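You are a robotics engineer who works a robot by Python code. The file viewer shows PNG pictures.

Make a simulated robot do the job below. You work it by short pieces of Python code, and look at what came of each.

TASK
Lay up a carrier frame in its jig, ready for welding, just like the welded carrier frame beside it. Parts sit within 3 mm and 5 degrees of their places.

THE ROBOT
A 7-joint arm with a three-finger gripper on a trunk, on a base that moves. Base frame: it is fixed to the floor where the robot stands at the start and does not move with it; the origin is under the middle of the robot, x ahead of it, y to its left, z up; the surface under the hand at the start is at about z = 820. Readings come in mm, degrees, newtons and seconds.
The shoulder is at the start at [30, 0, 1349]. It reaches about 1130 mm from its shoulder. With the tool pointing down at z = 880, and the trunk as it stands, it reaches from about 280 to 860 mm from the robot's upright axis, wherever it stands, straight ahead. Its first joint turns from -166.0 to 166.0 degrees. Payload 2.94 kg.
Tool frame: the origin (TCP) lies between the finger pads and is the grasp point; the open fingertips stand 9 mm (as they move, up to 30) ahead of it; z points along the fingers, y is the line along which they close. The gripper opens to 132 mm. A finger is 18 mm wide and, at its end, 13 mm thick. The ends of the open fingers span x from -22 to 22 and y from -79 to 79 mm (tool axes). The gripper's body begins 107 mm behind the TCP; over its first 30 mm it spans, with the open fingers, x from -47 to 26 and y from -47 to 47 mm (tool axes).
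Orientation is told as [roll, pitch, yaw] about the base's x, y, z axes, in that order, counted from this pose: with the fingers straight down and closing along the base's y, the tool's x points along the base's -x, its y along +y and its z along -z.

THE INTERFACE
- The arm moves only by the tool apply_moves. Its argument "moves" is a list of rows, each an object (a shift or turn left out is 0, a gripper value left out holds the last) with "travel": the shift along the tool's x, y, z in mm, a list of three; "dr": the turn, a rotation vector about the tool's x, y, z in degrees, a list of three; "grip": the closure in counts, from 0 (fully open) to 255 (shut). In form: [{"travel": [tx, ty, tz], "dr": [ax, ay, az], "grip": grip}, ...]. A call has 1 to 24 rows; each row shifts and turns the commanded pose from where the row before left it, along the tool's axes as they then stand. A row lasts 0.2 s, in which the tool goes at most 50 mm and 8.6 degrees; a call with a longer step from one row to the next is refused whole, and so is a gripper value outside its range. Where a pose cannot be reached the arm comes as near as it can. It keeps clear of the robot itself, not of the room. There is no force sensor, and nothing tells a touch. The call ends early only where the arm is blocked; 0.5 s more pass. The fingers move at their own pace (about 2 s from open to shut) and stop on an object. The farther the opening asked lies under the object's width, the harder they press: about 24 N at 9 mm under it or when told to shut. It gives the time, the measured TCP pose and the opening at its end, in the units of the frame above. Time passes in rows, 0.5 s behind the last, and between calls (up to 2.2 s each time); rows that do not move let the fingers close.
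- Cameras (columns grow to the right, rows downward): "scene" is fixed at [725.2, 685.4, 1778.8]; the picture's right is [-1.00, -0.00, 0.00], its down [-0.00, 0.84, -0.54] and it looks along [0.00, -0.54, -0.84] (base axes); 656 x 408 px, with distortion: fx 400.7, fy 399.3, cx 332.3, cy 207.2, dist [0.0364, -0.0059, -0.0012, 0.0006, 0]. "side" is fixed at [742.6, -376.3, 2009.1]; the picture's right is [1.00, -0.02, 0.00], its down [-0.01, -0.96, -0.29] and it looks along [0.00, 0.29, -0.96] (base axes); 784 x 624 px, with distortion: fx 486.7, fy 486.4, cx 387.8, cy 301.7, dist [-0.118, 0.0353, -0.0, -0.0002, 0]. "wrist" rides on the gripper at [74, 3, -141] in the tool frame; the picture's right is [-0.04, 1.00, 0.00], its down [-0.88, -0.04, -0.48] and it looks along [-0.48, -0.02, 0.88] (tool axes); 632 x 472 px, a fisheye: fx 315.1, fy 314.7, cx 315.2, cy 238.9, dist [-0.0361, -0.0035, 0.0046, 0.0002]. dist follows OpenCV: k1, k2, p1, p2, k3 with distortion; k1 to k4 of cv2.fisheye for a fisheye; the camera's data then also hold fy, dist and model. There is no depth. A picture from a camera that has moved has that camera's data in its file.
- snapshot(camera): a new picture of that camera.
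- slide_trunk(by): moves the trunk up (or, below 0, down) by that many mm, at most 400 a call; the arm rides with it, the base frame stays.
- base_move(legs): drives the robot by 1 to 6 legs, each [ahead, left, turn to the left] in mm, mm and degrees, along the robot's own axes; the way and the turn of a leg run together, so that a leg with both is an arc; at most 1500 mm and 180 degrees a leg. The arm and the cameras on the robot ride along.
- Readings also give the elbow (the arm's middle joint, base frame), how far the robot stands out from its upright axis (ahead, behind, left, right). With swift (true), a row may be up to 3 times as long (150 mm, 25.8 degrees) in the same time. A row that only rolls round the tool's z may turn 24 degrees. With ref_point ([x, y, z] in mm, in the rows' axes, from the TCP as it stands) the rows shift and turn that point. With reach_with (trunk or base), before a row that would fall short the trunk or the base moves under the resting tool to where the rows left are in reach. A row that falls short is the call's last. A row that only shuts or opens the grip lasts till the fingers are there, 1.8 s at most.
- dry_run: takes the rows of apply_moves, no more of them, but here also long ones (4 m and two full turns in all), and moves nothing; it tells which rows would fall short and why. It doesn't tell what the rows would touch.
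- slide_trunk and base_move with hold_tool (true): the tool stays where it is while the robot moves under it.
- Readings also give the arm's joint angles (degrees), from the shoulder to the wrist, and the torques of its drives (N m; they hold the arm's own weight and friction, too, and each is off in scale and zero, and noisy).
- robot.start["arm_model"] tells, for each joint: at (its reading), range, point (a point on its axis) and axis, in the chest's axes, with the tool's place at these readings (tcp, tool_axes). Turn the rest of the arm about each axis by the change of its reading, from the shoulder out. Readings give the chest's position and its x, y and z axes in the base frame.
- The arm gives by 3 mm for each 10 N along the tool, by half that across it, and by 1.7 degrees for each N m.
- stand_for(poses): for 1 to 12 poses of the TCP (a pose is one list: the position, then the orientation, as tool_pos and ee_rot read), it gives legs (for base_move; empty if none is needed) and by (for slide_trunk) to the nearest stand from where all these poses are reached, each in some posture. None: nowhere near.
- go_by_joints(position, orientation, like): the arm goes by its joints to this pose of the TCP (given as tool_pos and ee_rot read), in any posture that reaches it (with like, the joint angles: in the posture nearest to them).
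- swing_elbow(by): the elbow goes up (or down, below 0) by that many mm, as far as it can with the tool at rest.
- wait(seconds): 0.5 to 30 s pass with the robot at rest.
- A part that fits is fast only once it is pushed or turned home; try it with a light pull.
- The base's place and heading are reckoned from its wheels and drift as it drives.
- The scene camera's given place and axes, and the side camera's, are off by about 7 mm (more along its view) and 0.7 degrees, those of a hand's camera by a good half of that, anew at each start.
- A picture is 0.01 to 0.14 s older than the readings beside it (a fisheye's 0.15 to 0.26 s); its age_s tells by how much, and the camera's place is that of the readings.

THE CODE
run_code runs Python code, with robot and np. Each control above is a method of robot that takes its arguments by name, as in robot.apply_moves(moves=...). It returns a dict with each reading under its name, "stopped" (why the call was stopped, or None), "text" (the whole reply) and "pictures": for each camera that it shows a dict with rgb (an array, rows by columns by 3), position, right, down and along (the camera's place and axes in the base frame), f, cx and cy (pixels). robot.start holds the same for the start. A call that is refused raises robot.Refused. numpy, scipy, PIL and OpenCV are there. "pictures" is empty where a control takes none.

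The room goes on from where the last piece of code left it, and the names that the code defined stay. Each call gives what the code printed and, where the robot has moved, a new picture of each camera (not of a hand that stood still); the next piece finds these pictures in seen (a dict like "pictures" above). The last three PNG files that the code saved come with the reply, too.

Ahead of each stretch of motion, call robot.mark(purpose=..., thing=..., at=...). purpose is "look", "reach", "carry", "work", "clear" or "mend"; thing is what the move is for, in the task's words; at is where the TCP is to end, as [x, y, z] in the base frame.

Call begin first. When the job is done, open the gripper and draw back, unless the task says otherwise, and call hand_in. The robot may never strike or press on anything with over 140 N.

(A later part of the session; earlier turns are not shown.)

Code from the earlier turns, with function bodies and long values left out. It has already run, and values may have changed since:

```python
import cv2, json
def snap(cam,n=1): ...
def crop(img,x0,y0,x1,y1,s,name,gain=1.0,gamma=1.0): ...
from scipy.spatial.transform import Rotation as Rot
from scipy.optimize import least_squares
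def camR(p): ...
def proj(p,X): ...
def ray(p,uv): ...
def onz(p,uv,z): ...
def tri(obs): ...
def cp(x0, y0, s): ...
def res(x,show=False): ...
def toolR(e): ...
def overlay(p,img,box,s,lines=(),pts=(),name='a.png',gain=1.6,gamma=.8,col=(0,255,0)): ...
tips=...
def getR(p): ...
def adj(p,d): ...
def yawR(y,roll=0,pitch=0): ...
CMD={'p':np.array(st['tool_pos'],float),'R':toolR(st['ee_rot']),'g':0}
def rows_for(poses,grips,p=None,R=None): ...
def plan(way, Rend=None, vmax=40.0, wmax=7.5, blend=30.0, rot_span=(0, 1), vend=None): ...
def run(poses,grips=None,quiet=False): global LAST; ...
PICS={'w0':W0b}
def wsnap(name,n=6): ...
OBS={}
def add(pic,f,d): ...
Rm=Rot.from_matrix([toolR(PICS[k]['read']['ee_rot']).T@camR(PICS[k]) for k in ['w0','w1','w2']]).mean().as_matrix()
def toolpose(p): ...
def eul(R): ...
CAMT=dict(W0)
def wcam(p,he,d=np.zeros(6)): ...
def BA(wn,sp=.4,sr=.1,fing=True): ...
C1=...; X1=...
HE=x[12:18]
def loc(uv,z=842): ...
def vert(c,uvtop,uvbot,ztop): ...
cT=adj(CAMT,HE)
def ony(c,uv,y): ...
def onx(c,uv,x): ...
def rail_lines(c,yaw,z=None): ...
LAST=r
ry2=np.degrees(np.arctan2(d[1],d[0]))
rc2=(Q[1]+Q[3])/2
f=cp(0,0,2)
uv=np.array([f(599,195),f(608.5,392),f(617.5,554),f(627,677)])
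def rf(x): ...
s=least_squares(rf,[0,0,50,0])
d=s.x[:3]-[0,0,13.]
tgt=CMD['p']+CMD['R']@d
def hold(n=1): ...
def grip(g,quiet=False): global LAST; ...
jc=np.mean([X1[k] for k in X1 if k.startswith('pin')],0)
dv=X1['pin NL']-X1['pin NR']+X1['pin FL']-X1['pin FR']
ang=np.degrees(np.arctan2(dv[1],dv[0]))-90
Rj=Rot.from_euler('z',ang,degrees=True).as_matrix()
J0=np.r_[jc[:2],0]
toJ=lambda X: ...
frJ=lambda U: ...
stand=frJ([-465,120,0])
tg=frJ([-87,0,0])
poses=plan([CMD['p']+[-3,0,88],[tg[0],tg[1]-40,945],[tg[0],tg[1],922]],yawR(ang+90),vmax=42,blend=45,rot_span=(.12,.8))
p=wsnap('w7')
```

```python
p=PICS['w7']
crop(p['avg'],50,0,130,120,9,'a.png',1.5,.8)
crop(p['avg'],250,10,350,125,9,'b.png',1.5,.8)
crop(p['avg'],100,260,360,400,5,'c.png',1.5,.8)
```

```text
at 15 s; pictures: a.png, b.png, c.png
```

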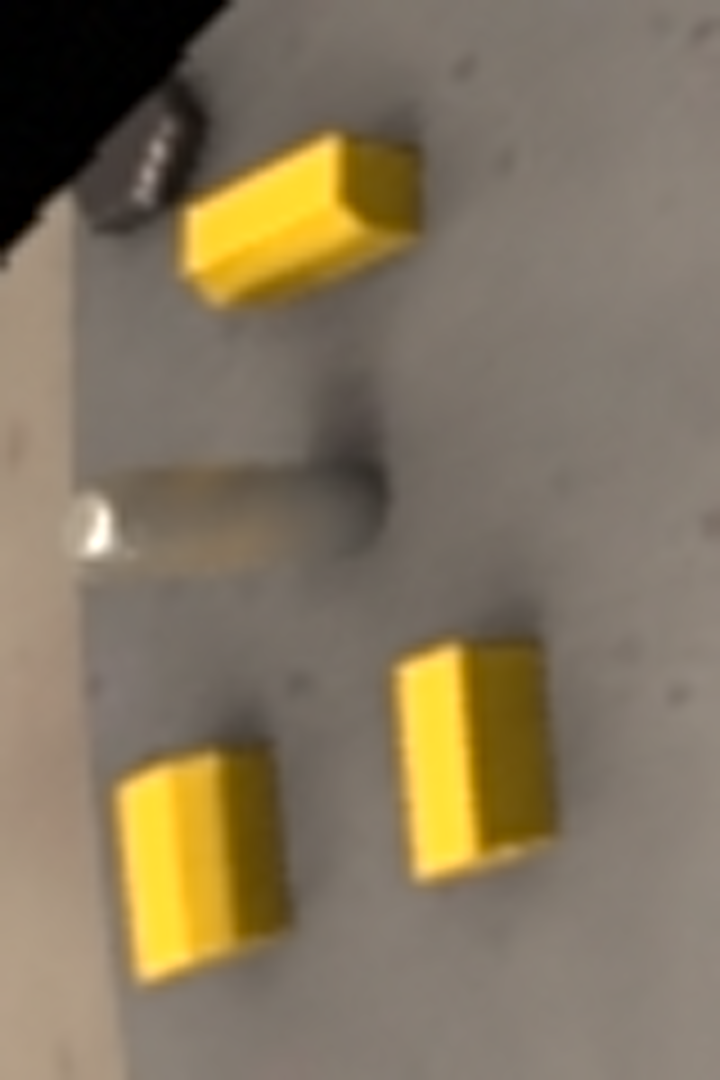

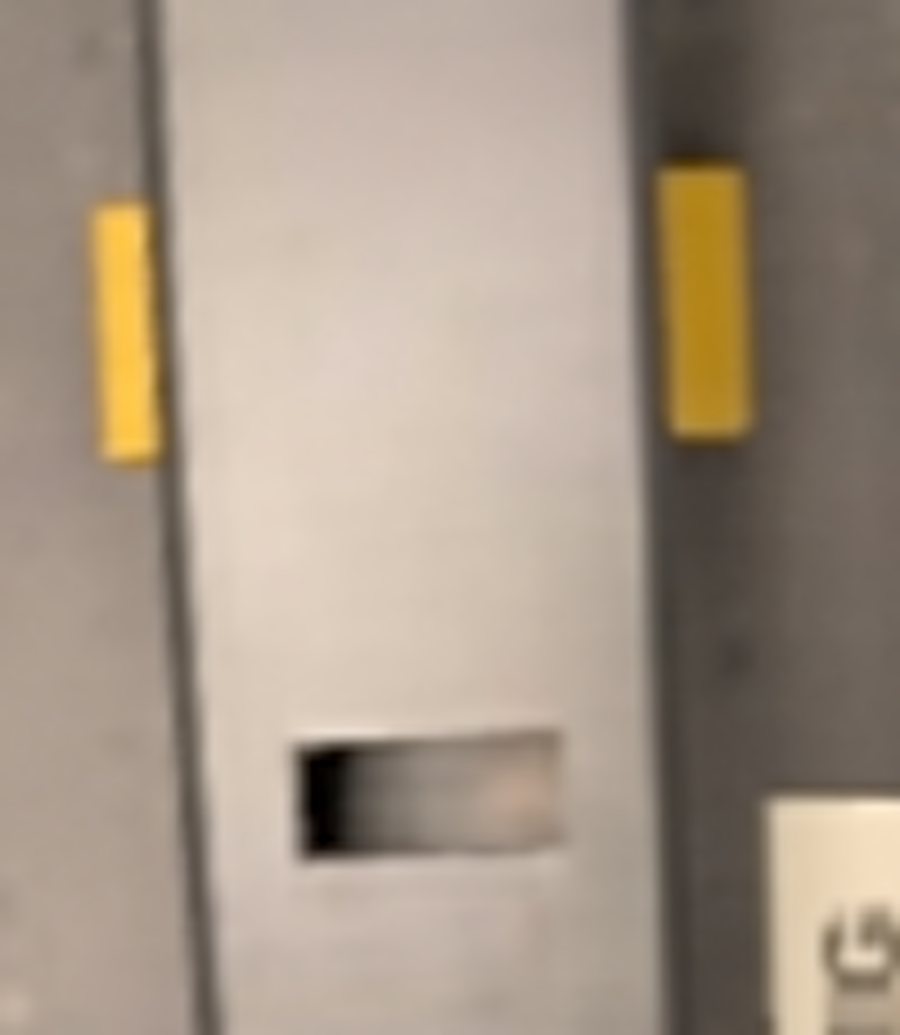

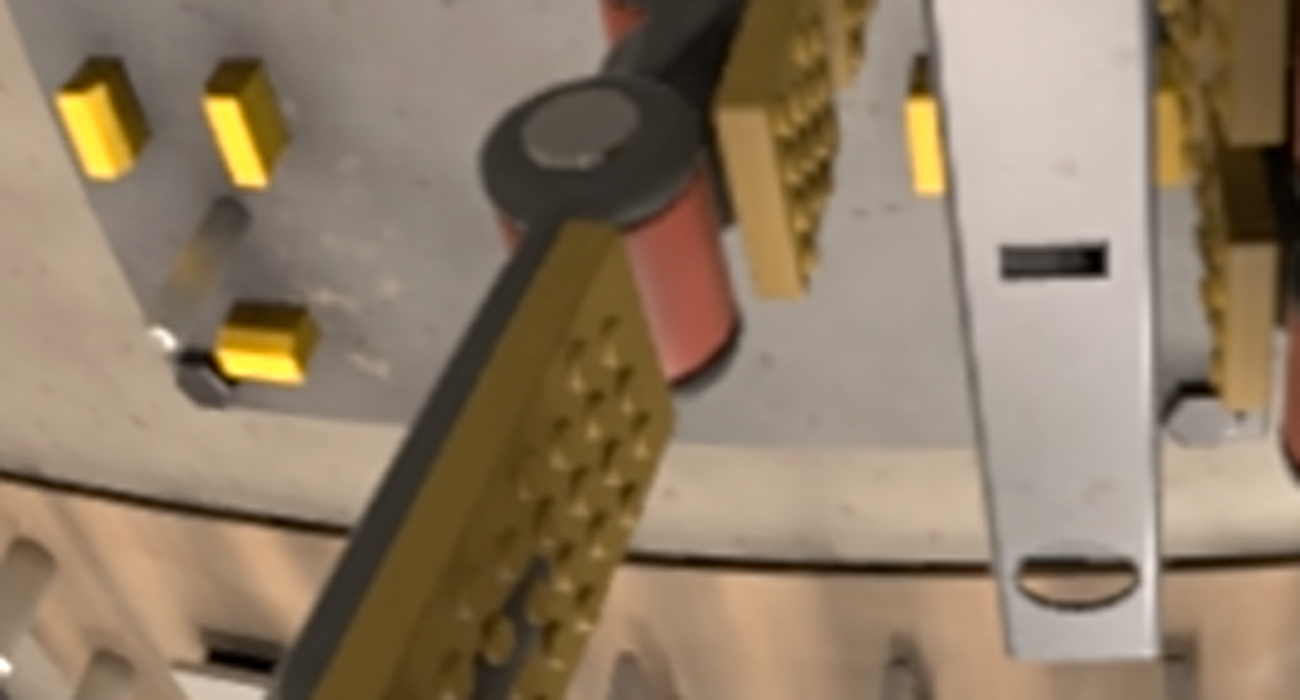

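```python
G=dict(U=87.,V=124.45,gi=13.,gt=17.,go=23.,vb=94.5,hl=10.,zt=842.,zc=838.,zp=830.,ve=149.,zpin=868.,bu=114.5,bv=175.,zb=834.)
def blk(g,su,sv,kind,prof,e):
    # su: rail side, sv: end, kind: +1 block on +u side, -1 on -u side, 0 end stop; prof: to,ti,c,bi,bo ; e: +-1 along the block (in +v or +u)
    d,z={'to':(g['go'],g['zt']),'ti':(g['gt'],g['zt']),'c':(g['gi'],g['zc']),'bi':(g['gi'],g['zp']),'bo':(g['go'],g['zp'])}[prof]
    if kind: return np.array([su*g['U']+kind*d,sv*g['vb']+e*g['hl'],z])
    return np.array([su*g['U']+e*g['hl'],sv*(g['ve']+d-g['gi']),z])
def jpt(g,key):
    if key[0]=='b': return blk(g,*key[1:])
    if key[0]=='pin': return np.array([key[1]*g['U'],key[2]*g['V'],g['zpin']])
    if key[0]=='pinb': return np.array([key[1]*g['U'],key[2]*g['V'],g['zp']])
    if key[0]=='bolt': return np.array([key[1]*g['bu'],key[2]*g['bv'],g['zb']])
JO={}
def jadd(pic,f,L):
    JO.setdefault(pic,{})
    for key,uv in L: JO[pic][key]=f(*uv)
b=lambda *a:('b',)+a
jadd('w7',cp(50,0,9),[(b(1,-1,1,'to',-1),(116,789)),(b(1,-1,1,'to',1),(140,984)),(b(1,-1,1,'ti',-1),(167,765)),(b(1,-1,1,'ti',1),(191,962)),(b(1,-1,1,'c',-1),(217,749)),(b(1,-1,1,'c',1),(238,948)),(b(1,-1,1,'bi',-1),(268,745)),(b(1,-1,1,'bi',1),(291,930)),
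 (b(1,-1,-1,'ti',-1),(395,667)),(b(1,-1,-1,'ti',1),(416,883)),(b(1,-1,-1,'to',-1),(462,640)),(b(1,-1,-1,'to',1),(483,862)),(b(1,-1,-1,'bo',-1),(540,640)),(b(1,-1,-1,'bo',1),(558,836)),
 (b(1,-1,0,'to',1),(184,208)),(b(1,-1,0,'to',-1),(338,133)),(b(1,-1,0,'ti',1),(181,272)),(b(1,-1,0,'ti',-1),(338,203)),(b(1,-1,0,'c',1),(215,305)),(b(1,-1,0,'c',-1),(362,228)),(b(1,-1,0,'bo',-1),(418,146)),(b(1,-1,0,'bi',-1),(422,237)),(('pin',1,-1),(90,526))])
jadd('w7',cp(250,10,9),[(b(-1,-1,1,'to',-1),(93,203)),(b(-1,-1,1,'to',1),(104,463)),(b(-1,-1,-1,'to',-1),(744,165)),(b(-1,-1,-1,'to',1),(753,436))])
jadd('w7',cp(100,260,5),[(b(1,1,1,'to',-1),(55,97)),(b(1,1,1,'to',1),(89,180)),(b(1,1,1,'bi',-1),(120,58)),(b(1,1,1,'bi',1),(148,133)),(b(1,1,-1,'ti',-1),(205,96)),(b(1,1,-1,'ti',1),(237,186)),(b(1,1,-1,'to',-1),(237,95)),(b(1,1,-1,'to',1),(267,187)),(b(1,1,-1,'bo',-1),(262,60)),(b(1,1,-1,'bo',1),(290,131)),(b(1,1,0,'to',1),(223,379)),(b(1,1,0,'to',-1),(303,383)),(b(-1,1,1,'to',-1),(905,94)),(b(-1,1,1,'to',1),(917,194)),(('pin',1,1),(162,338)),(('bolt',1,1),(202,385)),(('bolt',-1,1),(1199,420))])
for (pic,k),uv in OBS.items():
    if k[:3]=='pin' or k[:4]=='bolt':
        JO.setdefault(pic,{})[(k.split()[0],1 if k[-2]=='F' else -1,1 if k[-1]=='L' else -1)]=uv
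def camJ(c):
    q=dict(c); q['position']=toJ(c['position']); q['R']=Rj.T@getR(c); return q
gk=[k for k in G if k!='V']
def f(x):
    g=dict(G); g.update(zip(gk,x[6:])); r=[]
    cs={k:camJ(v) for k,v in C1.items()}; cs['w7']=camJ(wcam(PICS['w7'],HE,x[:6]))
    for pic,o in JO.items():
        r.append(((proj(cs[pic],np.array([jpt(g,k) for k in o]))-np.array(list(o.values())))/.3).ravel())
    r.append(x[:6]/[1,1,1,.2,.2,.2]); return np.concatenate(r)
s=least_squares(f,np.r_[np.zeros(6),[G[k] for k in gk]],loss='soft_l1'); print(s.cost,len(s.fun),s.x[:6]); G.update(zip(gk,s.x[6:])); print({k:round(float(v),2) for k,v in G.items()})
c7=camJ(wcam(PICS['w7'],HE,s.x[:6]))
def jig_lines(g):
    L=[]
    for su in(1,-1):
        for sv in(1,-1):
            for kind in(1,-1,0):
                for e in(1,-1): L.append([blk(g,su,sv,kind,p_,e) for p_ in('bo','to','ti','c','bi','bo')])
                for p_ in('to','ti','c'): L.append([blk(g,su,sv,kind,p_,e) for e in(1,-1)])
            L.append([jpt(g,('pin',su,sv)),jpt(g,('pinb',su,sv))])
    return L
overlay(c7,PICS['w7']['avg'],(40,0,370,400),3,jig_lines(G),name='a.png');
# rail in the tool frame
uv=np.array([cp(250,10,9)(430,795),cp(0,0,2)(610,442),cp(100,260,5)(1054,260),cp(100,260,5)(1078,576)])
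s2=least_squares(rf,[0,0,13,0]); print(s2.x,s2.fun)
def toolof(c):
    R=c['R']@cT['R'].T; return c['position']-R@cT['position'],R
pt_,Rt_=toolof(c7); print('tool in J',pt_,eul(Rt_)); print('rail in J',pt_+Rt_@s2.x[:3])
```

```text
72.31204220215167 150 [-2.01  0.56 -1.81 -0.07  0.22  0.22]
{'U': 87.17, 'V': 124.45, 'gi': 13.03, 'gt': 15.62, 'go': 23.15, 'vb': 94.51, 'hl': 10.16, 'zt': 842.53, 'zc': 837.75, 'zp': 829.29, 've': 150.03, 'zpin': 867.22, 'bu': 114.7, 'bv': 174.99, 'zb': 833.43}
[ 0.49 -0.23 13.47 -0.02] [ 0.05 -0.01 -0.17  0.01  0.19  0.01 -0.07 -0.03]
tool in J [-90.35   0.06 925.06] [ 0.05  0.24 90.24]
rail in J [-90.13  -0.49 911.59]
at 15 s; pictures: a.png
```

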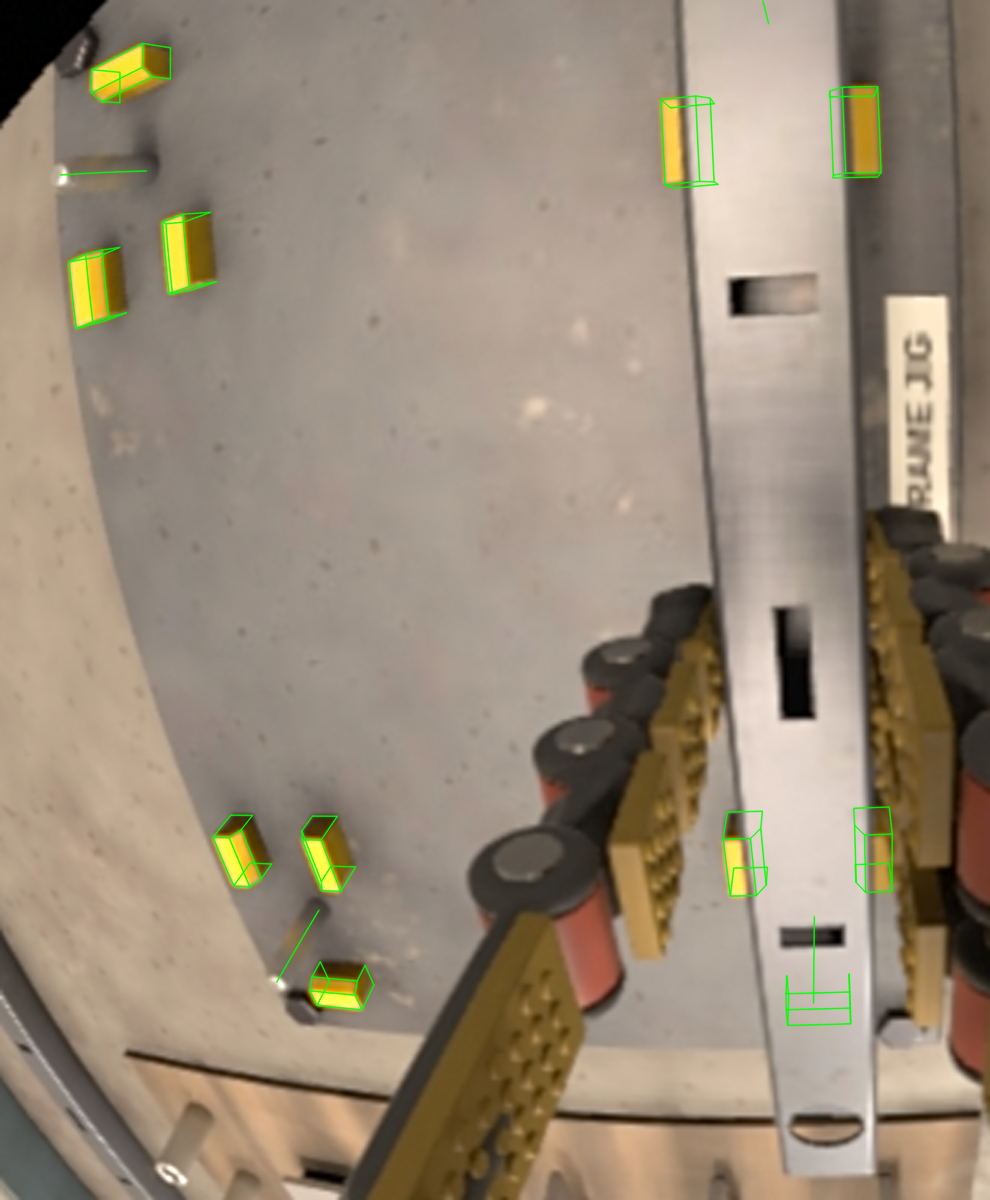

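```python
from scipy.ndimage import map_coordinates, gaussian_filter
from scipy.spatial import ConvexHull
def Rz(a): return Rot.from_euler('z',a,degrees=True).as_matrix()
def chan(p,kind):
    a=p['avg']
    if kind=='y': return a[...,0]*.6+a[...,1]*.4-a[...,2]*1.15
    return a@np.array([.3,.59,.11],np.float32)
def find_edges(I,uv,n,rng,pol,minG=2.):
    # along the normals n: subpixel strongest step; pol +1: brighter along n, -1 darker, 0 any
    t=np.arange(-rng-1,rng+1.01,.25); tg=np.c_[-n[:,1],n[:,0]]; v=0
    for o in(-.7,0,.7):
        Q=uv[:,None]+o*tg[:,None]+t[None,:,None]*n[:,None]; v=v+map_coordinates(I,[Q[...,1],Q[...,0]],order=3,mode='nearest')/3
    g=v[:,4:]-v[:,:-4]; tt=t[2:-2]; pol=np.broadcast_to(pol,len(uv))[:,None]
    g=np.where(pol==0,np.abs(g),g*pol); i=np.clip(g.argmax(1),1,len(tt)-2); k=np.arange(len(uv))
    a,b_,c=g[k,i-1],g[k,i],g[k,i+1]; d=tt[i]+.25*np.clip(.5*(a-c)/np.minimum(a-2*b_+c,-1e-6),-1,1)
    ok=(b_>minG)&(np.abs(d)<rng)&(uv[:,0]>3)&(uv[:,1]>3)&(uv[:,0]<I.shape[1]-4)&(uv[:,1]<I.shape[0]-4)
    return uv+d[:,None]*n,ok,b_
def block_samples(c,which):
    P=[];N=[]
    for su,sv,kind in which:
        V=np.array([blk(G,su,sv,kind,p_,e) for p_ in('bo','to','ti','c','bi') for e in(1,-1)]); uv=proj(c,V); h=ConvexHull(uv).vertices; m=uv.mean(0)
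        for i,j in zip(h,np.roll(h,-1)):
            L=np.linalg.norm(uv[i]-uv[j])
            if L<4: continue
            n=np.array([uv[j,1]-uv[i,1],uv[i,0]-uv[j,0]])/L
            if n@(uv[i]-m)<0: n=-n
            for a in np.linspace(1.5/L,1-1.5/L,max(1,int(L/2))): P.append(V[i]*(1-a)+V[j]*a); N.append(n)
    return np.array(P),np.array(N)
def movecam(c,d):
    # shift and turn about the TCP
    pt,Rt=toolof(c); Q=Rot.from_rotvec(np.radians(d[3:6])).as_matrix(); q=dict(c); q['position']=pt+d[:3]+Q@(c['position']-pt); q['R']=Q@c['R']; return q
def fit_jig(p,c0,which,rngs=(5,3,2,1.5),show=None,extra=None):
    I=chan(p,'y'); x=np.zeros(6)
    for rng in rngs:
        c=movecam(c0,x); P,N=block_samples(c,which); E,ok,g=find_edges(I,proj(c,P),N,rng,-1,6)
        P,N,E=P[ok],N[ok],E[ok]
        def f(x):
            cc_=movecam(c0,x); r=[((proj(cc_,P)-E)*N).sum(1)/.6,x/[3,3,3,.15,.15,.3]]
            if extra: r.append(((proj(cc_,np.array([a for a,_ in extra]))-np.array([a for _,a in extra]))/.25).ravel())
            return np.concatenate(r)
        s=least_squares(f,x,loss='cauchy'); x=s.x
    c=movecam(c0,x); pt,Rt=toolof(c)
    print('jig fit n',ok.sum(),'/',len(ok),'med px %.2f'%(np.median(np.abs(s.fun[:ok.sum()]))*.6),'d',x,'tool',pt,eul(Rt))
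    return c
far=[(1,sv,k) for sv in(1,-1) for k in(1,-1,0)]; near=[(-1,sv,k) for sv in(1,-1) for k in(1,-1,0)]
c=fit_jig(PICS['w7'],camJ(wcam(PICS['w7'],HE)),far+[(-1,-1,1),(-1,-1,-1)])
def shiftJ(d,dyaw=0): return CMD['p']+Rj@np.array(d,float),Rz(dyaw)@CMD['R']
q,Q=shiftJ([2.9,0.5,-44],-.2)
poses=plan([q+[0,0,28],q],Q,vmax=14,blend=12); r=run(poses+[poses[-1]])
p=wsnap('w8'); c8=fit_jig(p,camJ(wcam(p,HE)),[(1,1,1),(1,1,-1),(1,-1,1),(1,-1,-1)])
overlay(c8,p['avg'],(0,0,420,440),2.5,jig_lines(G),name='a.png');
```

```text
jig fit n 227 / 274 med px 0.23 d [-2.14  0.38 -1.58 -0.24  0.2   0.17] tool [-90.4    0.55 925.28] [ 0.07  0.35 90.19]
7 rows t 16.7 pos [554.9, 61.8, 881.2] rot [-0.1, 0.1, 71.4] open 25.0 err [0.52 2.01 3.2 ] [-0.13 -0.06  0.37] 
 joints [-6.6, 36.3, 41.6, 84.8, -0.2, 16.9, -64.6] tq [2.18, -32.55, -19.4, -10.32, 0.01, 0.08, 0.02] base [-1.4, 0.4, 0.1] chest [7.9, 0.9, 1348.9]
jig fit n 149 / 150 med px 0.14 d [-1.96 -1.55  1.01 -0.12 -0.12  0.16] tool [-86.1    0.97 881.51] [-0.15  0.28 90.23]
at 17 s; pictures: scene, wrist, side, a.png
```

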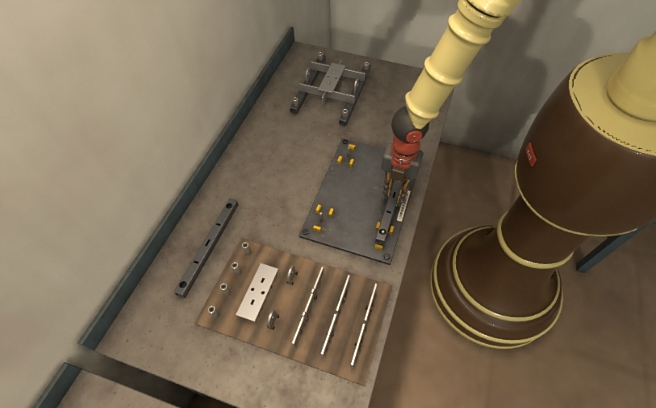

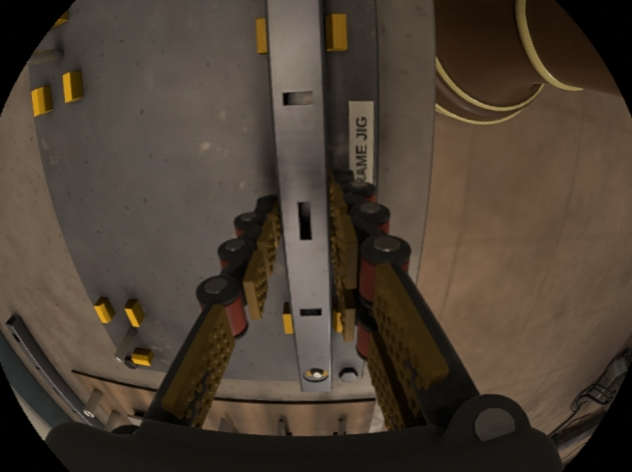

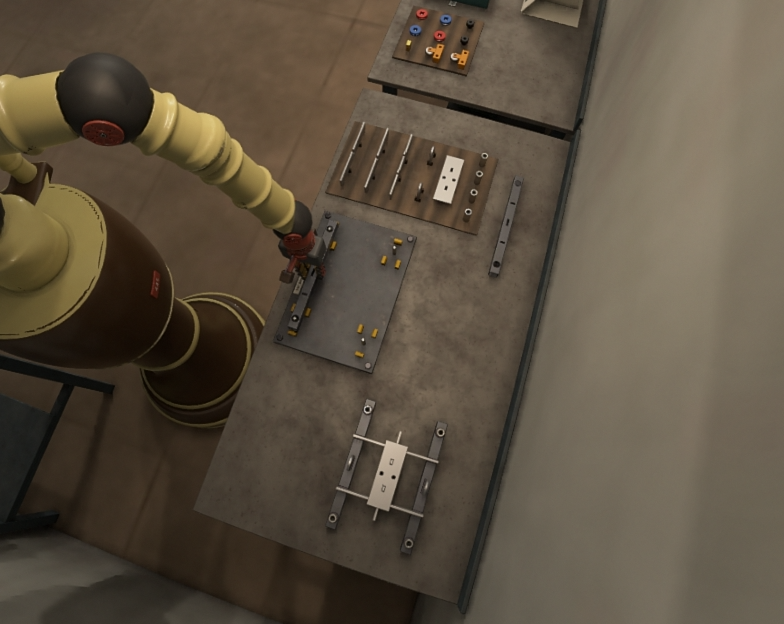

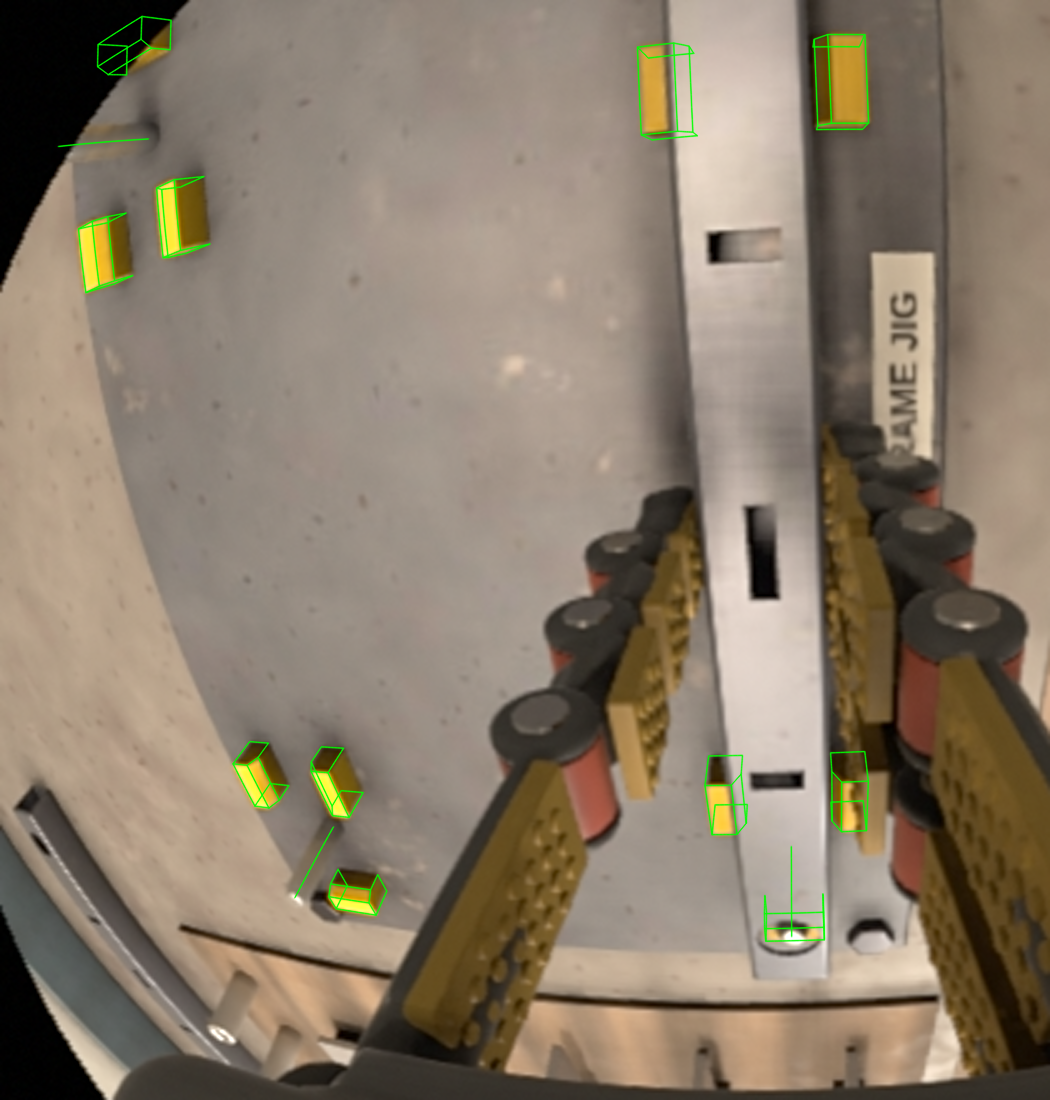

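```python
p=PICS['w8']; c8=fit_jig(p,camJ(wcam(p,HE)),[(1,1,1),(1,1,-1),(1,1,0),(1,-1,1),(1,-1,-1),(-1,-1,-1),(-1,-1,1),(-1,1,1)])
RAILT=s2.x.copy()
pt_,Rt_=toolof(c8); e=pt_+Rt_@RAILT[:3]; print(e)
q,Q=shiftJ([-G['U']-e[0],-e[1],851.0-e[2]],-.2)
poses=plan([q+[0,0,12],q],Q,vmax=6,blend=4); r=run(poses+[poses[-1]])
p=wsnap('w9'); c9=fit_jig(p,camJ(wcam(p,HE)),[(1,1,1),(1,1,-1),(1,1,0),(1,-1,1),(1,-1,-1),(-1,-1,-1),(-1,-1,1),(-1,1,1)])
pt_,Rt_=toolof(c9); e=pt_+Rt_@RAILT[:3]; print(e)
overlay(c9,p['avg'],(220,0,400,420),3,jig_lines(G)+rail_lines(np.array([-G['U'],0,851.3]),90),name='a.png');
```

```text
jig fit n 270 / 324 med px 0.22 d [-1.53 -1.32  1.43 -0.14  0.08  0.13] tool [-85.66   1.2  881.93] [ 0.05  0.3  90.2 ]
[-85.45   0.64 868.47]
6 rows t 18.1 pos [553.2, 59.4, 866.7] rot [-0.1, -0.3, 70.9] open 25.0 err [ 0.66 -0.33  6.17] [ 0.25 -0.19  0.07] 
 joints [-6.4, 37.7, 42.1, 84.0, 0.9, 15.6, -65.3] tq [3.16, -27.53, -15.47, -8.07, -0.28, 0.34, 0.13] base [-1.4, 0.4, 0.1] chest [7.4, 2.8, 1348.3]
jig fit n 281 / 349 med px 0.22 d [-1.   -1.4  -0.41 -0.08  0.06  0.19] tool [-87.84  -0.01 866.99] [-0.14 -0.07 89.73]
[-87.58  -0.48 853.53]
at 18 s; pictures: scene, wrist, side, a.png
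```

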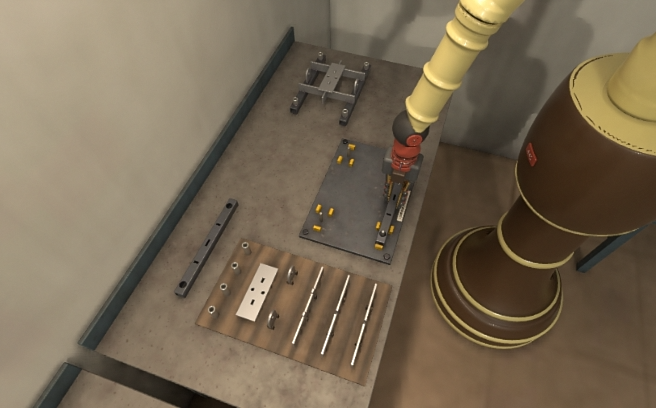

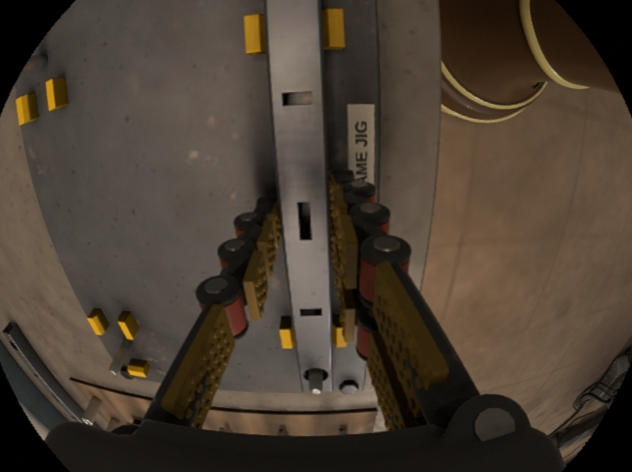

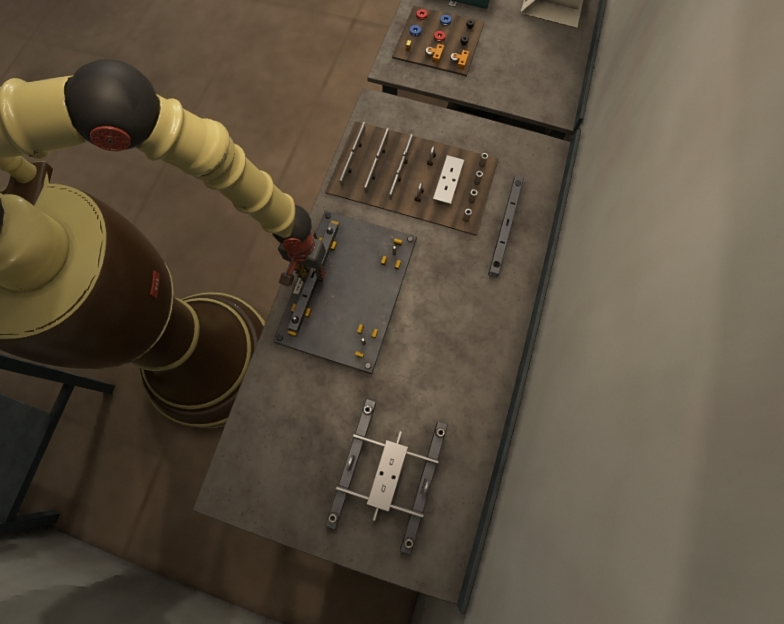

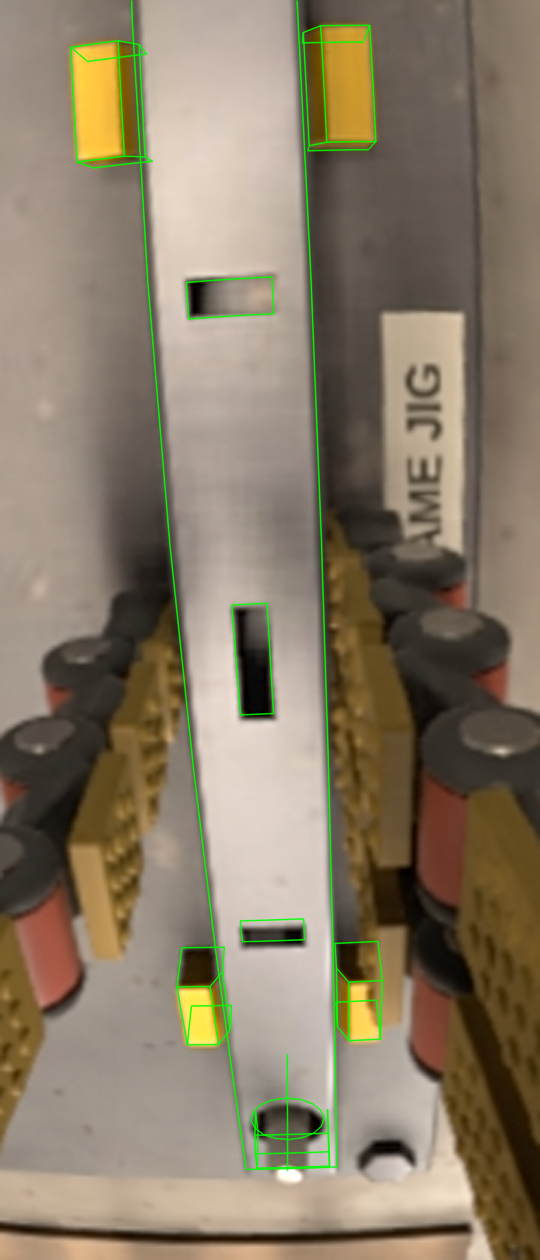

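```python
robot.mark(purpose='clear',thing='side rail',at=[553,60,985])
up=CMD['p']+[0,0,2.0]
run([(up,CMD['R'])]*3,160,quiet=True) if False else None
poses=[(up,CMD['R'])]*3
CMDs=dict(CMD); CMD['p']=up; poses+=plan([up+[0,0,118]],vmax=35); CMD['p']=CMDs['p']
r=run(poses+[poses[-1]],150)
p=wsnap('w10'); c10=fit_jig(p,camJ(wcam(p,HE)),far+near)
overlay(c10,p['avg'],(0,0,632,472),2,jig_lines(G)+rail_lines(np.array([-G['U'],0,853.3]),90),name='a.png');
PICS['si10']=snap('side',4);PICS['sc10']=snap('scene',4)
```

```text
10 rows t 20.2 pos [551.4, 61.9, 982.3] rot [-0.1, -0.2, 70.9] open 54.8 err [-1.14  2.17  1.77] [ 0.16 -0.16  0.07] 
 joints [-6.5, 24.4, 39.2, 92.3, 0.4, 23.4, -64.8] tq [2.24, -26.68, -19.0, -11.49, 0.11, 0.18, -0.02] base [-1.4, 0.4, 0.1] chest [6.3, 1.3, 1349.8]
jig fit n 236 / 352 med px 0.28 d [-1.52  0.17 -4.14 -0.09 -0.03  0.18] tool [-88.89   1.21 979.08] [-0.36 -0.06 89.73]
at 20 s; pictures: scene, wrist, side, a.png
```

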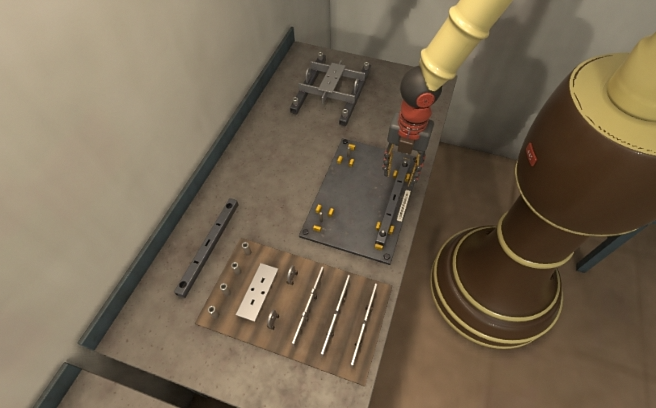

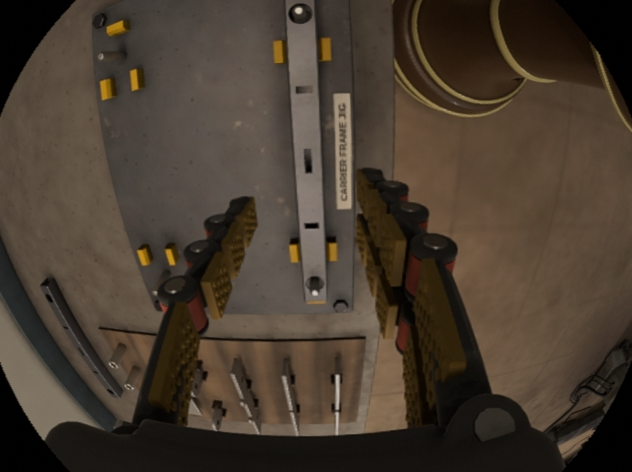

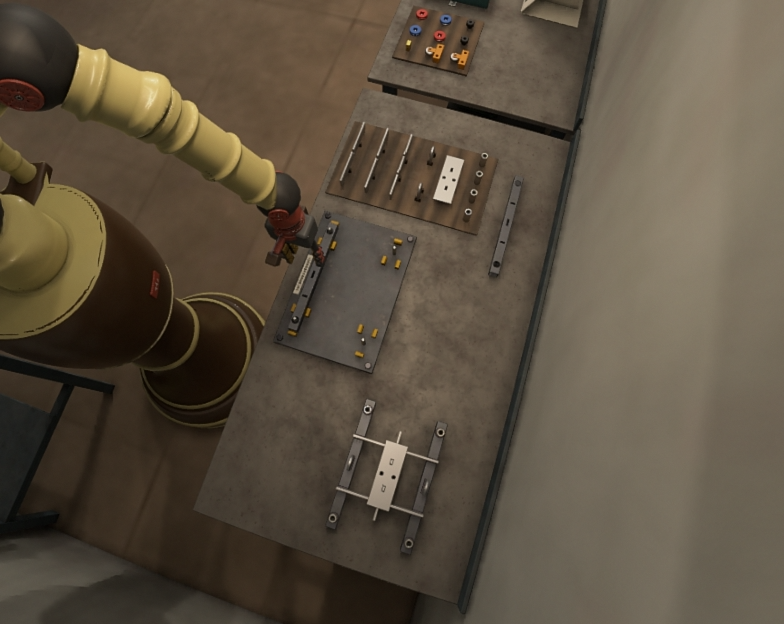

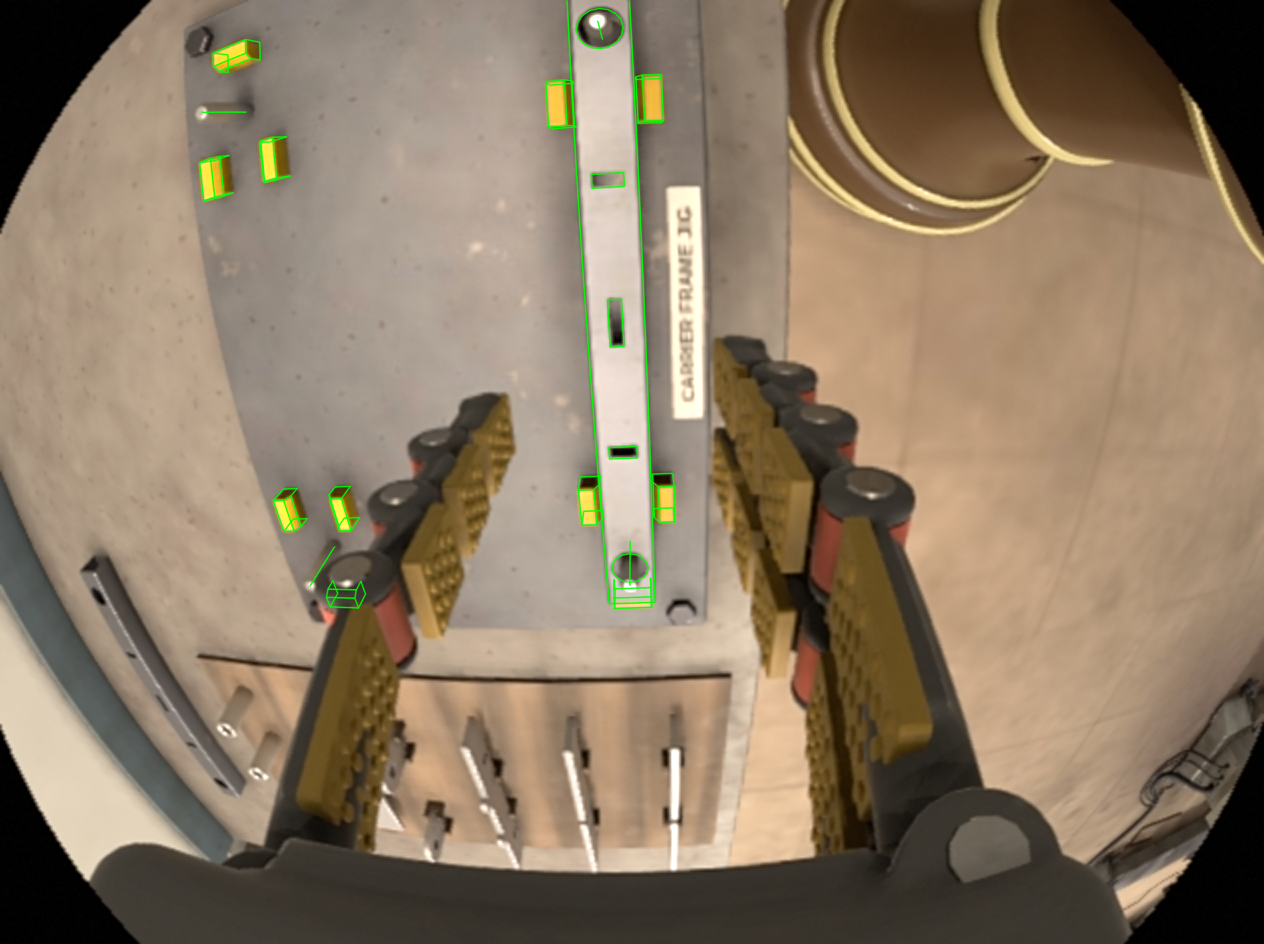

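```python
def ortho(c,img,u0,u1,v0,v1,z,res=.5):
    U,V=np.meshgrid(np.arange(u0,u1,res),np.arange(v0,v1,res)); X=np.stack([U,V,np.full_like(U,z)],-1); uv=proj(c,X).astype(np.float32)
    return cv2.remap(img.astype(np.float32),uv[...,0],uv[...,1],cv2.INTER_CUBIC,borderValue=0),uv
WN=['w0','w1','w2','w3b','w4','w5','w7','w8','w9','w10']
CJ={k:camJ(wcam(PICS[k],HE)) for k in WN}; CJ.update({k:camJ(C1[k]) for k in ['w0','w1','w2']}); CJ.update(w7=c7,w8=c8,w9=c9,w10=c10)
def hp(I,s1=1.2,s2=7):
    L=np.log(np.maximum(I,3)); return gaussian_filter(L,s1)-gaussian_filter(L,s2)
def tracks(names,ref,box,z,res=.6,W=18,S=9,nmax=120,thr=.72):
    O={}
    for k in names:
        I,uv=ortho(CJ[k],chan(PICS[k],'g'),*box,z,res); O[k]=(hp(I).astype(np.float32),uv)
    Rf=O[ref][0]; big=cv2.dilate((np.abs(Rf)>.22).astype(np.uint8),np.ones((2*W+3,2*W+3)))
    m=(big==0).astype(np.uint8); m[:W+S+2]=0;m[-W-S-2:]=0;m[:,:W+S+2]=0;m[:,-W-S-2:]=0
    pts=cv2.goodFeaturesToTrack(Rf,nmax,.02,22,mask=m,blockSize=9); out=[]
    if pts is None: return out
    for x,y in pts[:,0].astype(int):
        t=Rf[y-W:y+W+1,x-W:x+W+1]; X=np.array([box[0]+x*res,box[2]+y*res,z]); o={ref:proj(CJ[ref],X)}
        for k in names:
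            if k==ref: continue
            s_=O[k][0][y-W-S:y+W+S+1,x-W-S:x+W+S+1]; M=cv2.matchTemplate(s_,t,cv2.TM_CCOEFF_NORMED); j,i=np.unravel_index(M.argmax(),M.shape)
            if M[j,i]<thr or min(i,j)<1 or max(i,j)>2*S-1: continue
            dx=.5*(M[j,i-1]-M[j,i+1])/(M[j,i-1]-2*M[j,i]+M[j,i+1]); dy=.5*(M[j-1,i]-M[j+1,i])/(M[j-1,i]-2*M[j,i]+M[j+1,i])
            o[k]=proj(CJ[k],X+[(i-S+dx)*res,(j-S+dy)*res,0])
        if len(o)>1: out.append((X,o))
    return out
TR1=tracks(WN,'w2',(-160,60,-620,-190),818.5); TR2=tracks(WN,'w10',(-130,130,-190,190),829.3); TR3=tracks(WN,'w10',(130,420,-200,200),818.5); TR4=tracks(WN,'w0',(-160,420,-330,0),818.5,res=1.,S=6)
from collections import Counter
for t in (TR1,TR2,TR3,TR4): print(len(t),Counter(k for _,o in t for k in o))
```

```text
74 Counter({'w2': 74, 'w0': 68, 'w3b': 60, 'w1': 54, 'w4': 44, 'w5': 40})
54 Counter({'w10': 54, 'w7': 46, 'w8': 45, 'w9': 44, 'w2': 21, 'w1': 21, 'w0': 13, 'w4': 3})
118 Counter({'w10': 118, 'w1': 103, 'w0': 95, 'w7': 80, 'w8': 54, 'w9': 47, 'w4': 16, 'w5': 3, 'w2': 1})
56 Counter({'w0': 56, 'w1': 48, 'w10': 21, 'w4': 20, 'w2': 19, 'w7': 11, 'w5': 5, 'w3b': 2, 'w8': 2})
at 20 s; pictures: none, as the robot has not moved
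```

```python
from scipy.sparse import lil_matrix
TRK=[(X,o,0) for X,o in TR1+TR3+TR4]+[(X,o,1) for X,o in TR2]
TRK=[t for t in TRK if len(t[1])>=3]
byp={k:(np.array([i for i,t in enumerate(TRK) if k in t[1]]),np.array([t[1][k] for t in TRK if k in t[1]])) for k in WN}
pl=np.array([t[2] for t in TRK]); nW=len(WN)
def avgpose(p):
    a,b_=toolpose(p); a2=np.array(p['read']['tool_pos']); b2=toolR(p['read']['ee_rot'])
    return (a+a2)/2,Rot.from_matrix([b_,b2]).mean().as_matrix()
AP={k:avgpose(PICS[k]) for k in WN}
def wcam2(p,he,d=np.zeros(6),ap=None):
    a,b_=avgpose(p) if ap is None else ap; c=adj(CAMT,he); q=dict(p)
    b_=Rot.from_rotvec(np.radians(d[3:])).as_matrix()@b_
    q['position']=a+d[:3]+b_@c['position']; q['R']=b_@c['R']; return q
n0=6+3+4+6*nW
def BA2(fs=1e-4):
    def f(x):
        he=x[:6]; r=[]; XY=x[n0:].reshape(-1,2); Z=np.where(pl==0,x[9],x[10])+XY@x[11:13]*1e-3; X=np.c_[XY,Z]
        for i,k in enumerate(WN):
            c=camJ(wcam2(PICS[k],he,x[13+6*i:19+6*i],AP[k])); c['f']=c['f']*(1+x[6]); c['fy']=c['fy']*(1+x[6]); c['cx']=c['cx']+x[7]; c['cy']=c['cy']+x[8]
            ii,uv=byp[k]; e=((proj(c,X[ii])-uv)/.2).ravel(); r.append(np.sign(e)*np.sqrt(2*np.log1p(e*e/2)))
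        r.append(he[:3]@Rm/[3,3,12]); r.append(he[3:]/.35); r.append([x[6]/fs,x[7]/(fs*300),x[8]/(fs*300),x[11]/2,x[12]/2])
        r.append((x[13:n0].reshape(-1,6)/[.6,.6,.6,.1,.1,.1]).ravel())
        c=adj(CAMT,he); c['f']=c['f']*(1+x[6]); c['fy']=c['fy']*(1+x[6]); c['cx']=c['cx']+x[7]; c['cy']=c['cy']+x[8]
        r.append(((proj(c,np.array([[a,b_,9.] for a,b_ in tips]))-np.array(list(tips.values())))/2.).ravel())
        return np.concatenate(r)
    x0=np.r_[HE,0,0,0,818.5,829.3,0,0,np.zeros(6*nW),np.array([t[0][:2] for t in TRK]).ravel()]
    m=len(f(x0)); S=lil_matrix((m,len(x0)),dtype=int); S[:,:13]=1; o=0
    for i,k in enumerate(WN):
        ii=byp[k][0]; S[o:o+2*len(ii),13+6*i:19+6*i]=1
        for j,t in enumerate(ii): S[o+2*j:o+2*j+2,n0+2*t:n0+2*t+2]=1
        o+=2*len(ii)
    S[o:,:n0]=1
    from scipy.optimize._numdiff import approx_derivative,group_columns
    gr=group_columns(S); x=x0.copy()
    for it in range(25):
        r=f(x); Jm=approx_derivative(f,x,method='2-point',abs_step=1e-5,sparsity=(S,gr)); H=(Jm.T@Jm).toarray(); dx=-np.linalg.solve(H+1e-6*np.eye(len(x)),Jm.T@r); 
        a=1
        while (f(x+a*dx)**2).sum()>(r**2).sum() and a>.01: a/=2
        x=x+a*dx
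    sd=np.sqrt(np.diag(np.linalg.inv(H))); r=f(x)
    print('cost',(r**2).sum(),m,'med',np.median(np.abs(r[:o]))*.2); print('he',x[:6],sd[:6]); print('intr',x[6]*100,x[7:9],'z',x[9:13],sd[9:11]); print(x[13:n0].reshape(-1,6))
    return x
xa=BA2(); xb=BA2(.01)
```

```text
cost 1507.9991269700981 2495 med 0.05037753689218316
he [-6.69  4.5  13.93 -0.14 -0.39  0.18] [0.49 0.39 0.91 0.06 0.06 0.06]
intr -0.00045590131189267763 [0. 0.] z [816.87 828.78  -0.95  -0.11] [1. 1.]
[[ 0.09  0.34  0.68  0.06 -0.07  0.03]
 [ 1.14  0.45  0.18  0.07 -0.06 -0.04]
 [-0.59 -0.05 -0.17 -0.07 -0.1   0.  ]
 [ 0.17  0.26  0.11  0.   -0.07 -0.2 ]
 [-0.67 -0.89 -0.35  0.09  0.01  0.19]
 [ 0.25 -0.01 -0.61  0.08  0.08  0.06]
 [-0.66  0.64 -0.82 -0.08  0.01  0.01]
 [-0.09 -0.87  1.87 -0.05  0.08 -0.04]
 [-0.11 -0.01  0.59 -0.07 -0.01 -0.02]
 [ 0.47  0.16 -1.46 -0.03 -0.05 -0.01]]
cost 1027.1558051539118 2495 med 0.04968010800664563
he [-6.76  4.54 13.99 -0.21 -0.46  0.13] [0.51 0.39 0.92 0.1  0.08 0.07]
intr -0.010646121320665865 [0.49 0.39] z [816.8  828.69  -0.87  -0.14] [1.01 1.01]
[[ 0.13  0.32  0.67  0.06 -0.07  0.02]
 [ 1.11  0.46  0.17  0.07 -0.05 -0.04]
 [-0.6  -0.06 -0.14 -0.08 -0.1   0.  ]
 [ 0.17  0.24  0.12 -0.01 -0.07 -0.2 ]
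 [-0.68 -0.88 -0.31  0.08  0.01  0.19]
 [ 0.24 -0.01 -0.59  0.07  0.08  0.05]
 [-0.65  0.64 -0.83 -0.06  0.01  0.01]
 [-0.07 -0.86  1.74 -0.05  0.07 -0.03]
 [-0.13  0.02  0.63 -0.06 -0.   -0.02]
 [ 0.48  0.14 -1.47 -0.01 -0.05 -0.01]]
at 20 s; pictures: none, as the robot has not moved
```

```python
HE=xa[:6].copy(); cT=adj(CAMT,HE)
CB={k:wcam2(PICS[k],HE,xa[13+6*i:19+6*i],AP[k]) for i,k in enumerate(WN)}
vis={'w7':far+[(-1,-1,1),(-1,-1,-1),(-1,1,1)],'w8':[(1,1,1),(1,1,-1),(1,1,0),(1,-1,1),(1,-1,-1),(-1,-1,-1)],'w9':[(1,1,1),(1,1,-1),(1,1,0),(1,-1,1),(1,-1,-1),(-1,-1,-1)],'w10':[(1,1,1),(1,1,-1),(1,-1,0),(1,-1,1),(1,-1,-1),(-1,-1,-1),(-1,-1,1),(-1,1,1),(-1,1,-1)],'w2':[(1,-1,0),(1,-1,1),(1,-1,-1)],'w1':[(1,-1,0),(1,-1,-1),(1,1,1),(1,1,-1)],'w0':[(1,-1,0),(1,-1,-1),(-1,-1,0),(-1,-1,1),(-1,-1,-1),(-1,1,1),(-1,1,-1)]}
jadd('w10',cp(0,0,2),[(('pin',1,-1),(202,113)),(('pin',-1,-1),(597.5,21)),(('pin',-1,1),(630,586)),(('bolt',-1,1),(681,612))])
def block_samples2(c,which):
    S=[];N=[]
    for su,sv,kind in which:
        K=[(su,sv,kind,p_,e) for p_ in('bo','to','ti','c','bi') for e in(1,-1)]; V=np.array([blk(G,*k) for k in K]); uv=proj(c,V); h=ConvexHull(uv).vertices; m=uv.mean(0)
        for i,j in zip(h,np.roll(h,-1)):
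            L=np.linalg.norm(uv[i]-uv[j])
            if L<4: continue
            n=np.array([uv[j,1]-uv[i,1],uv[i,0]-uv[j,0]])/L
            if n@(uv[i]-m)<0: n=-n
            for a in np.linspace(1.5/L,1-1.5/L,max(1,int(L/3))): S.append((K[i],K[j],a)); N.append(n)
    return S,np.array(N)
gk=[k for k in G if k not in('zp',)]; G['zp']=828.8; G0=dict(G); xj=np.zeros(3)
def cj(c,x):
    q=camJ(c); R=Rz(x[2]); q['position']=(q['position']-[x[0],x[1],0])@R; q['R']=R.T@q['R']; return q
for rng in(3,2,1.5):
    M={}
    for k,w in vis.items():
        c=cj(CB[k],xj); S,N=block_samples2(c,w); P=np.array([blk(G,*a)*(1-t)+blk(G,*b_)*t for a,b_,t in S]); E,ok,g=find_edges(chan(PICS[k],'y'),proj(c,P),N,rng,-1,6)
        M[k]=([s_ for s_,o in zip(S,ok) if o],N[ok],E[ok])
    def f(x):
        g=dict(G); g.update(zip(gk,x[3:])); r=[]; cache={}
        def B_(a):
            if a not in cache: cache[a]=blk(g,*a)
            return cache[a]
        for k,(S,N,E) in M.items():
            c=cj(CB[k],x); P=np.array([B_(a)*(1-t)+B_(b_)*t for a,b_,t in S]); r.append(((proj(c,P)-E)*N).sum(1)/.4)
            if k in JO: r.append(((proj(c,np.array([jpt(g,q) for q in JO[k]]))-np.array(list(JO[k].values())))/.4).ravel())
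        r.append((x[3:]-[G0[k] for k in gk])/2)
        return np.concatenate(r)
    s=least_squares(f,np.r_[xj,[G[k] for k in gk]],loss='cauchy'); xj=s.x[:3]; G.update(zip(gk,s.x[3:]))
    print(s.cost,len(s.fun),np.median(np.abs(s.fun))*.4,xj,{k:round(float(v),2) for k,v in G.items()})
J0=frJ([xj[0],xj[1],0]); ang=ang+xj[2]; Rj=Rz(ang); print(J0,ang)
for k in ['rail1 hole L','rail1 sL','rail1 mid','rail1 sR','rail1 hole R','ref bush NL','ref bush NR','ref bush FR','ref bush FL','ref top hN','ref top hF']:
    X,e=tri([(CB[n],OBS[(n,k)]) for n in ['w0','w1','w2'] if (n,k) in OBS]); X1[k]=X; print(k,toJ(X),np.abs(e).max())
print(np.linalg.norm(X1['rail1 hole L']-X1['rail1 hole R']),np.linalg.norm(X1['rail1 sL']-X1['rail1 sR']))
```

```text
191.2380017446887 797 0.17964243650164724 [ 2.03  0.23 -0.36] {'U': 87.77, 'V': 124.95, 'gi': 13.55, 'gt': 15.95, 'go': 23.01, 'vb': 95.2, 'hl': 9.9, 'zt': 842.67, 'zc': 838.17, 'zp': 828.8, 've': 151.18, 'zpin': 867.31, 'bu': 114.96, 'bv': 175.33, 'zb': 833.67}
164.25076564744182 820 0.17224315462474726 [ 2.04  0.29 -0.37] {'U': 87.77, 'V': 125.0, 'gi': 13.5, 'gt': 15.97, 'go': 22.99, 'vb': 95.24, 'hl': 9.89, 'zt': 842.7, 'zc': 838.24, 'zp': 828.8, 've': 151.12, 'zpin': 867.34, 'bu': 114.98, 'bv': 175.37, 'zb': 833.63}
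159.63168503022166 821 0.17443973956139833 [ 2.04  0.29 -0.37] {'U': 87.77, 'V': 125.0, 'gi': 13.53, 'gt': 15.97, 'go': 22.99, 'vb': 95.25, 'hl': 9.89, 'zt': 842.7, 'zc': 838.25, 'zp': 828.8, 've': 151.14, 'zpin': 867.34, 'bu': 114.98, 'bv': 175.37, 'zb': 833.62}
[635.87  31.87   0.  ] -19.14925921243652
rail1 hole L [  67.18 -311.87  841.26] 0.18
rail1 sL [  68.49 -376.84  842.08] 0.1
rail1 mid [  70.   -436.6   841.88] 0.22
rail1 sR [  71.58 -496.38  841.8 ] 0.15
rail1 hole R [  72.84 -560.95  842.47] 0.09
ref bush NL [ 149.07 -275.93  860.19] 0.1
ref bush NR [ 151.64 -526.09  858.71] 0.22
ref bush FR [ 324.07 -524.26  861.42] 0.62
ref bush FL [ 322.62 -274.77  860.34] 0.12
ref top hN [ 223.65 -400.7   876.84] 0.53
ref top hF [ 250.89 -401.02  877.98] 0.32
249.14341457671148 119.58298860009307
at 20 s; pictures: none, as the robot has not moved
```

```python
G.update(U=87.65,V=125.)
robot.mark(purpose='reach',thing='second side rail',at=[1056,199,855])
r=robot.base_move(legs=[[233,295,0]]); LAST=r; print(r['text'])
```

```text
time_s: 22.9
tool_pos: [782.5, 330.4, 984.6]
ee_rot: [-0.3, -0.4, 69.9]
opening: 54.8
joint angles: [-6.4, 24.3, 39.3, 92.5, 0.5, 23.5, -64.9]
joint torques: [1.28, -26.9, -18.91, -11.34, 0.01, 0.17, 0.01]
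elbow: [569.7, 307.9, 1617.4]
trunk travel left (down, up): [-413.0, 127.0]
robot x, y, heading: [229.0, 277.5, -0.7]
stands out: [604.0, 295.0, 275.0, 270.0]
chest position: [236.8, 278.8, 1347.7]
chest axes: [[0.9999, -0.0142, -0.0044], [0.0142, 0.9999, -0.0008], [0.0044, 0.0007, 1.0]]
at 23 s; pictures: scene, wrist, side
```

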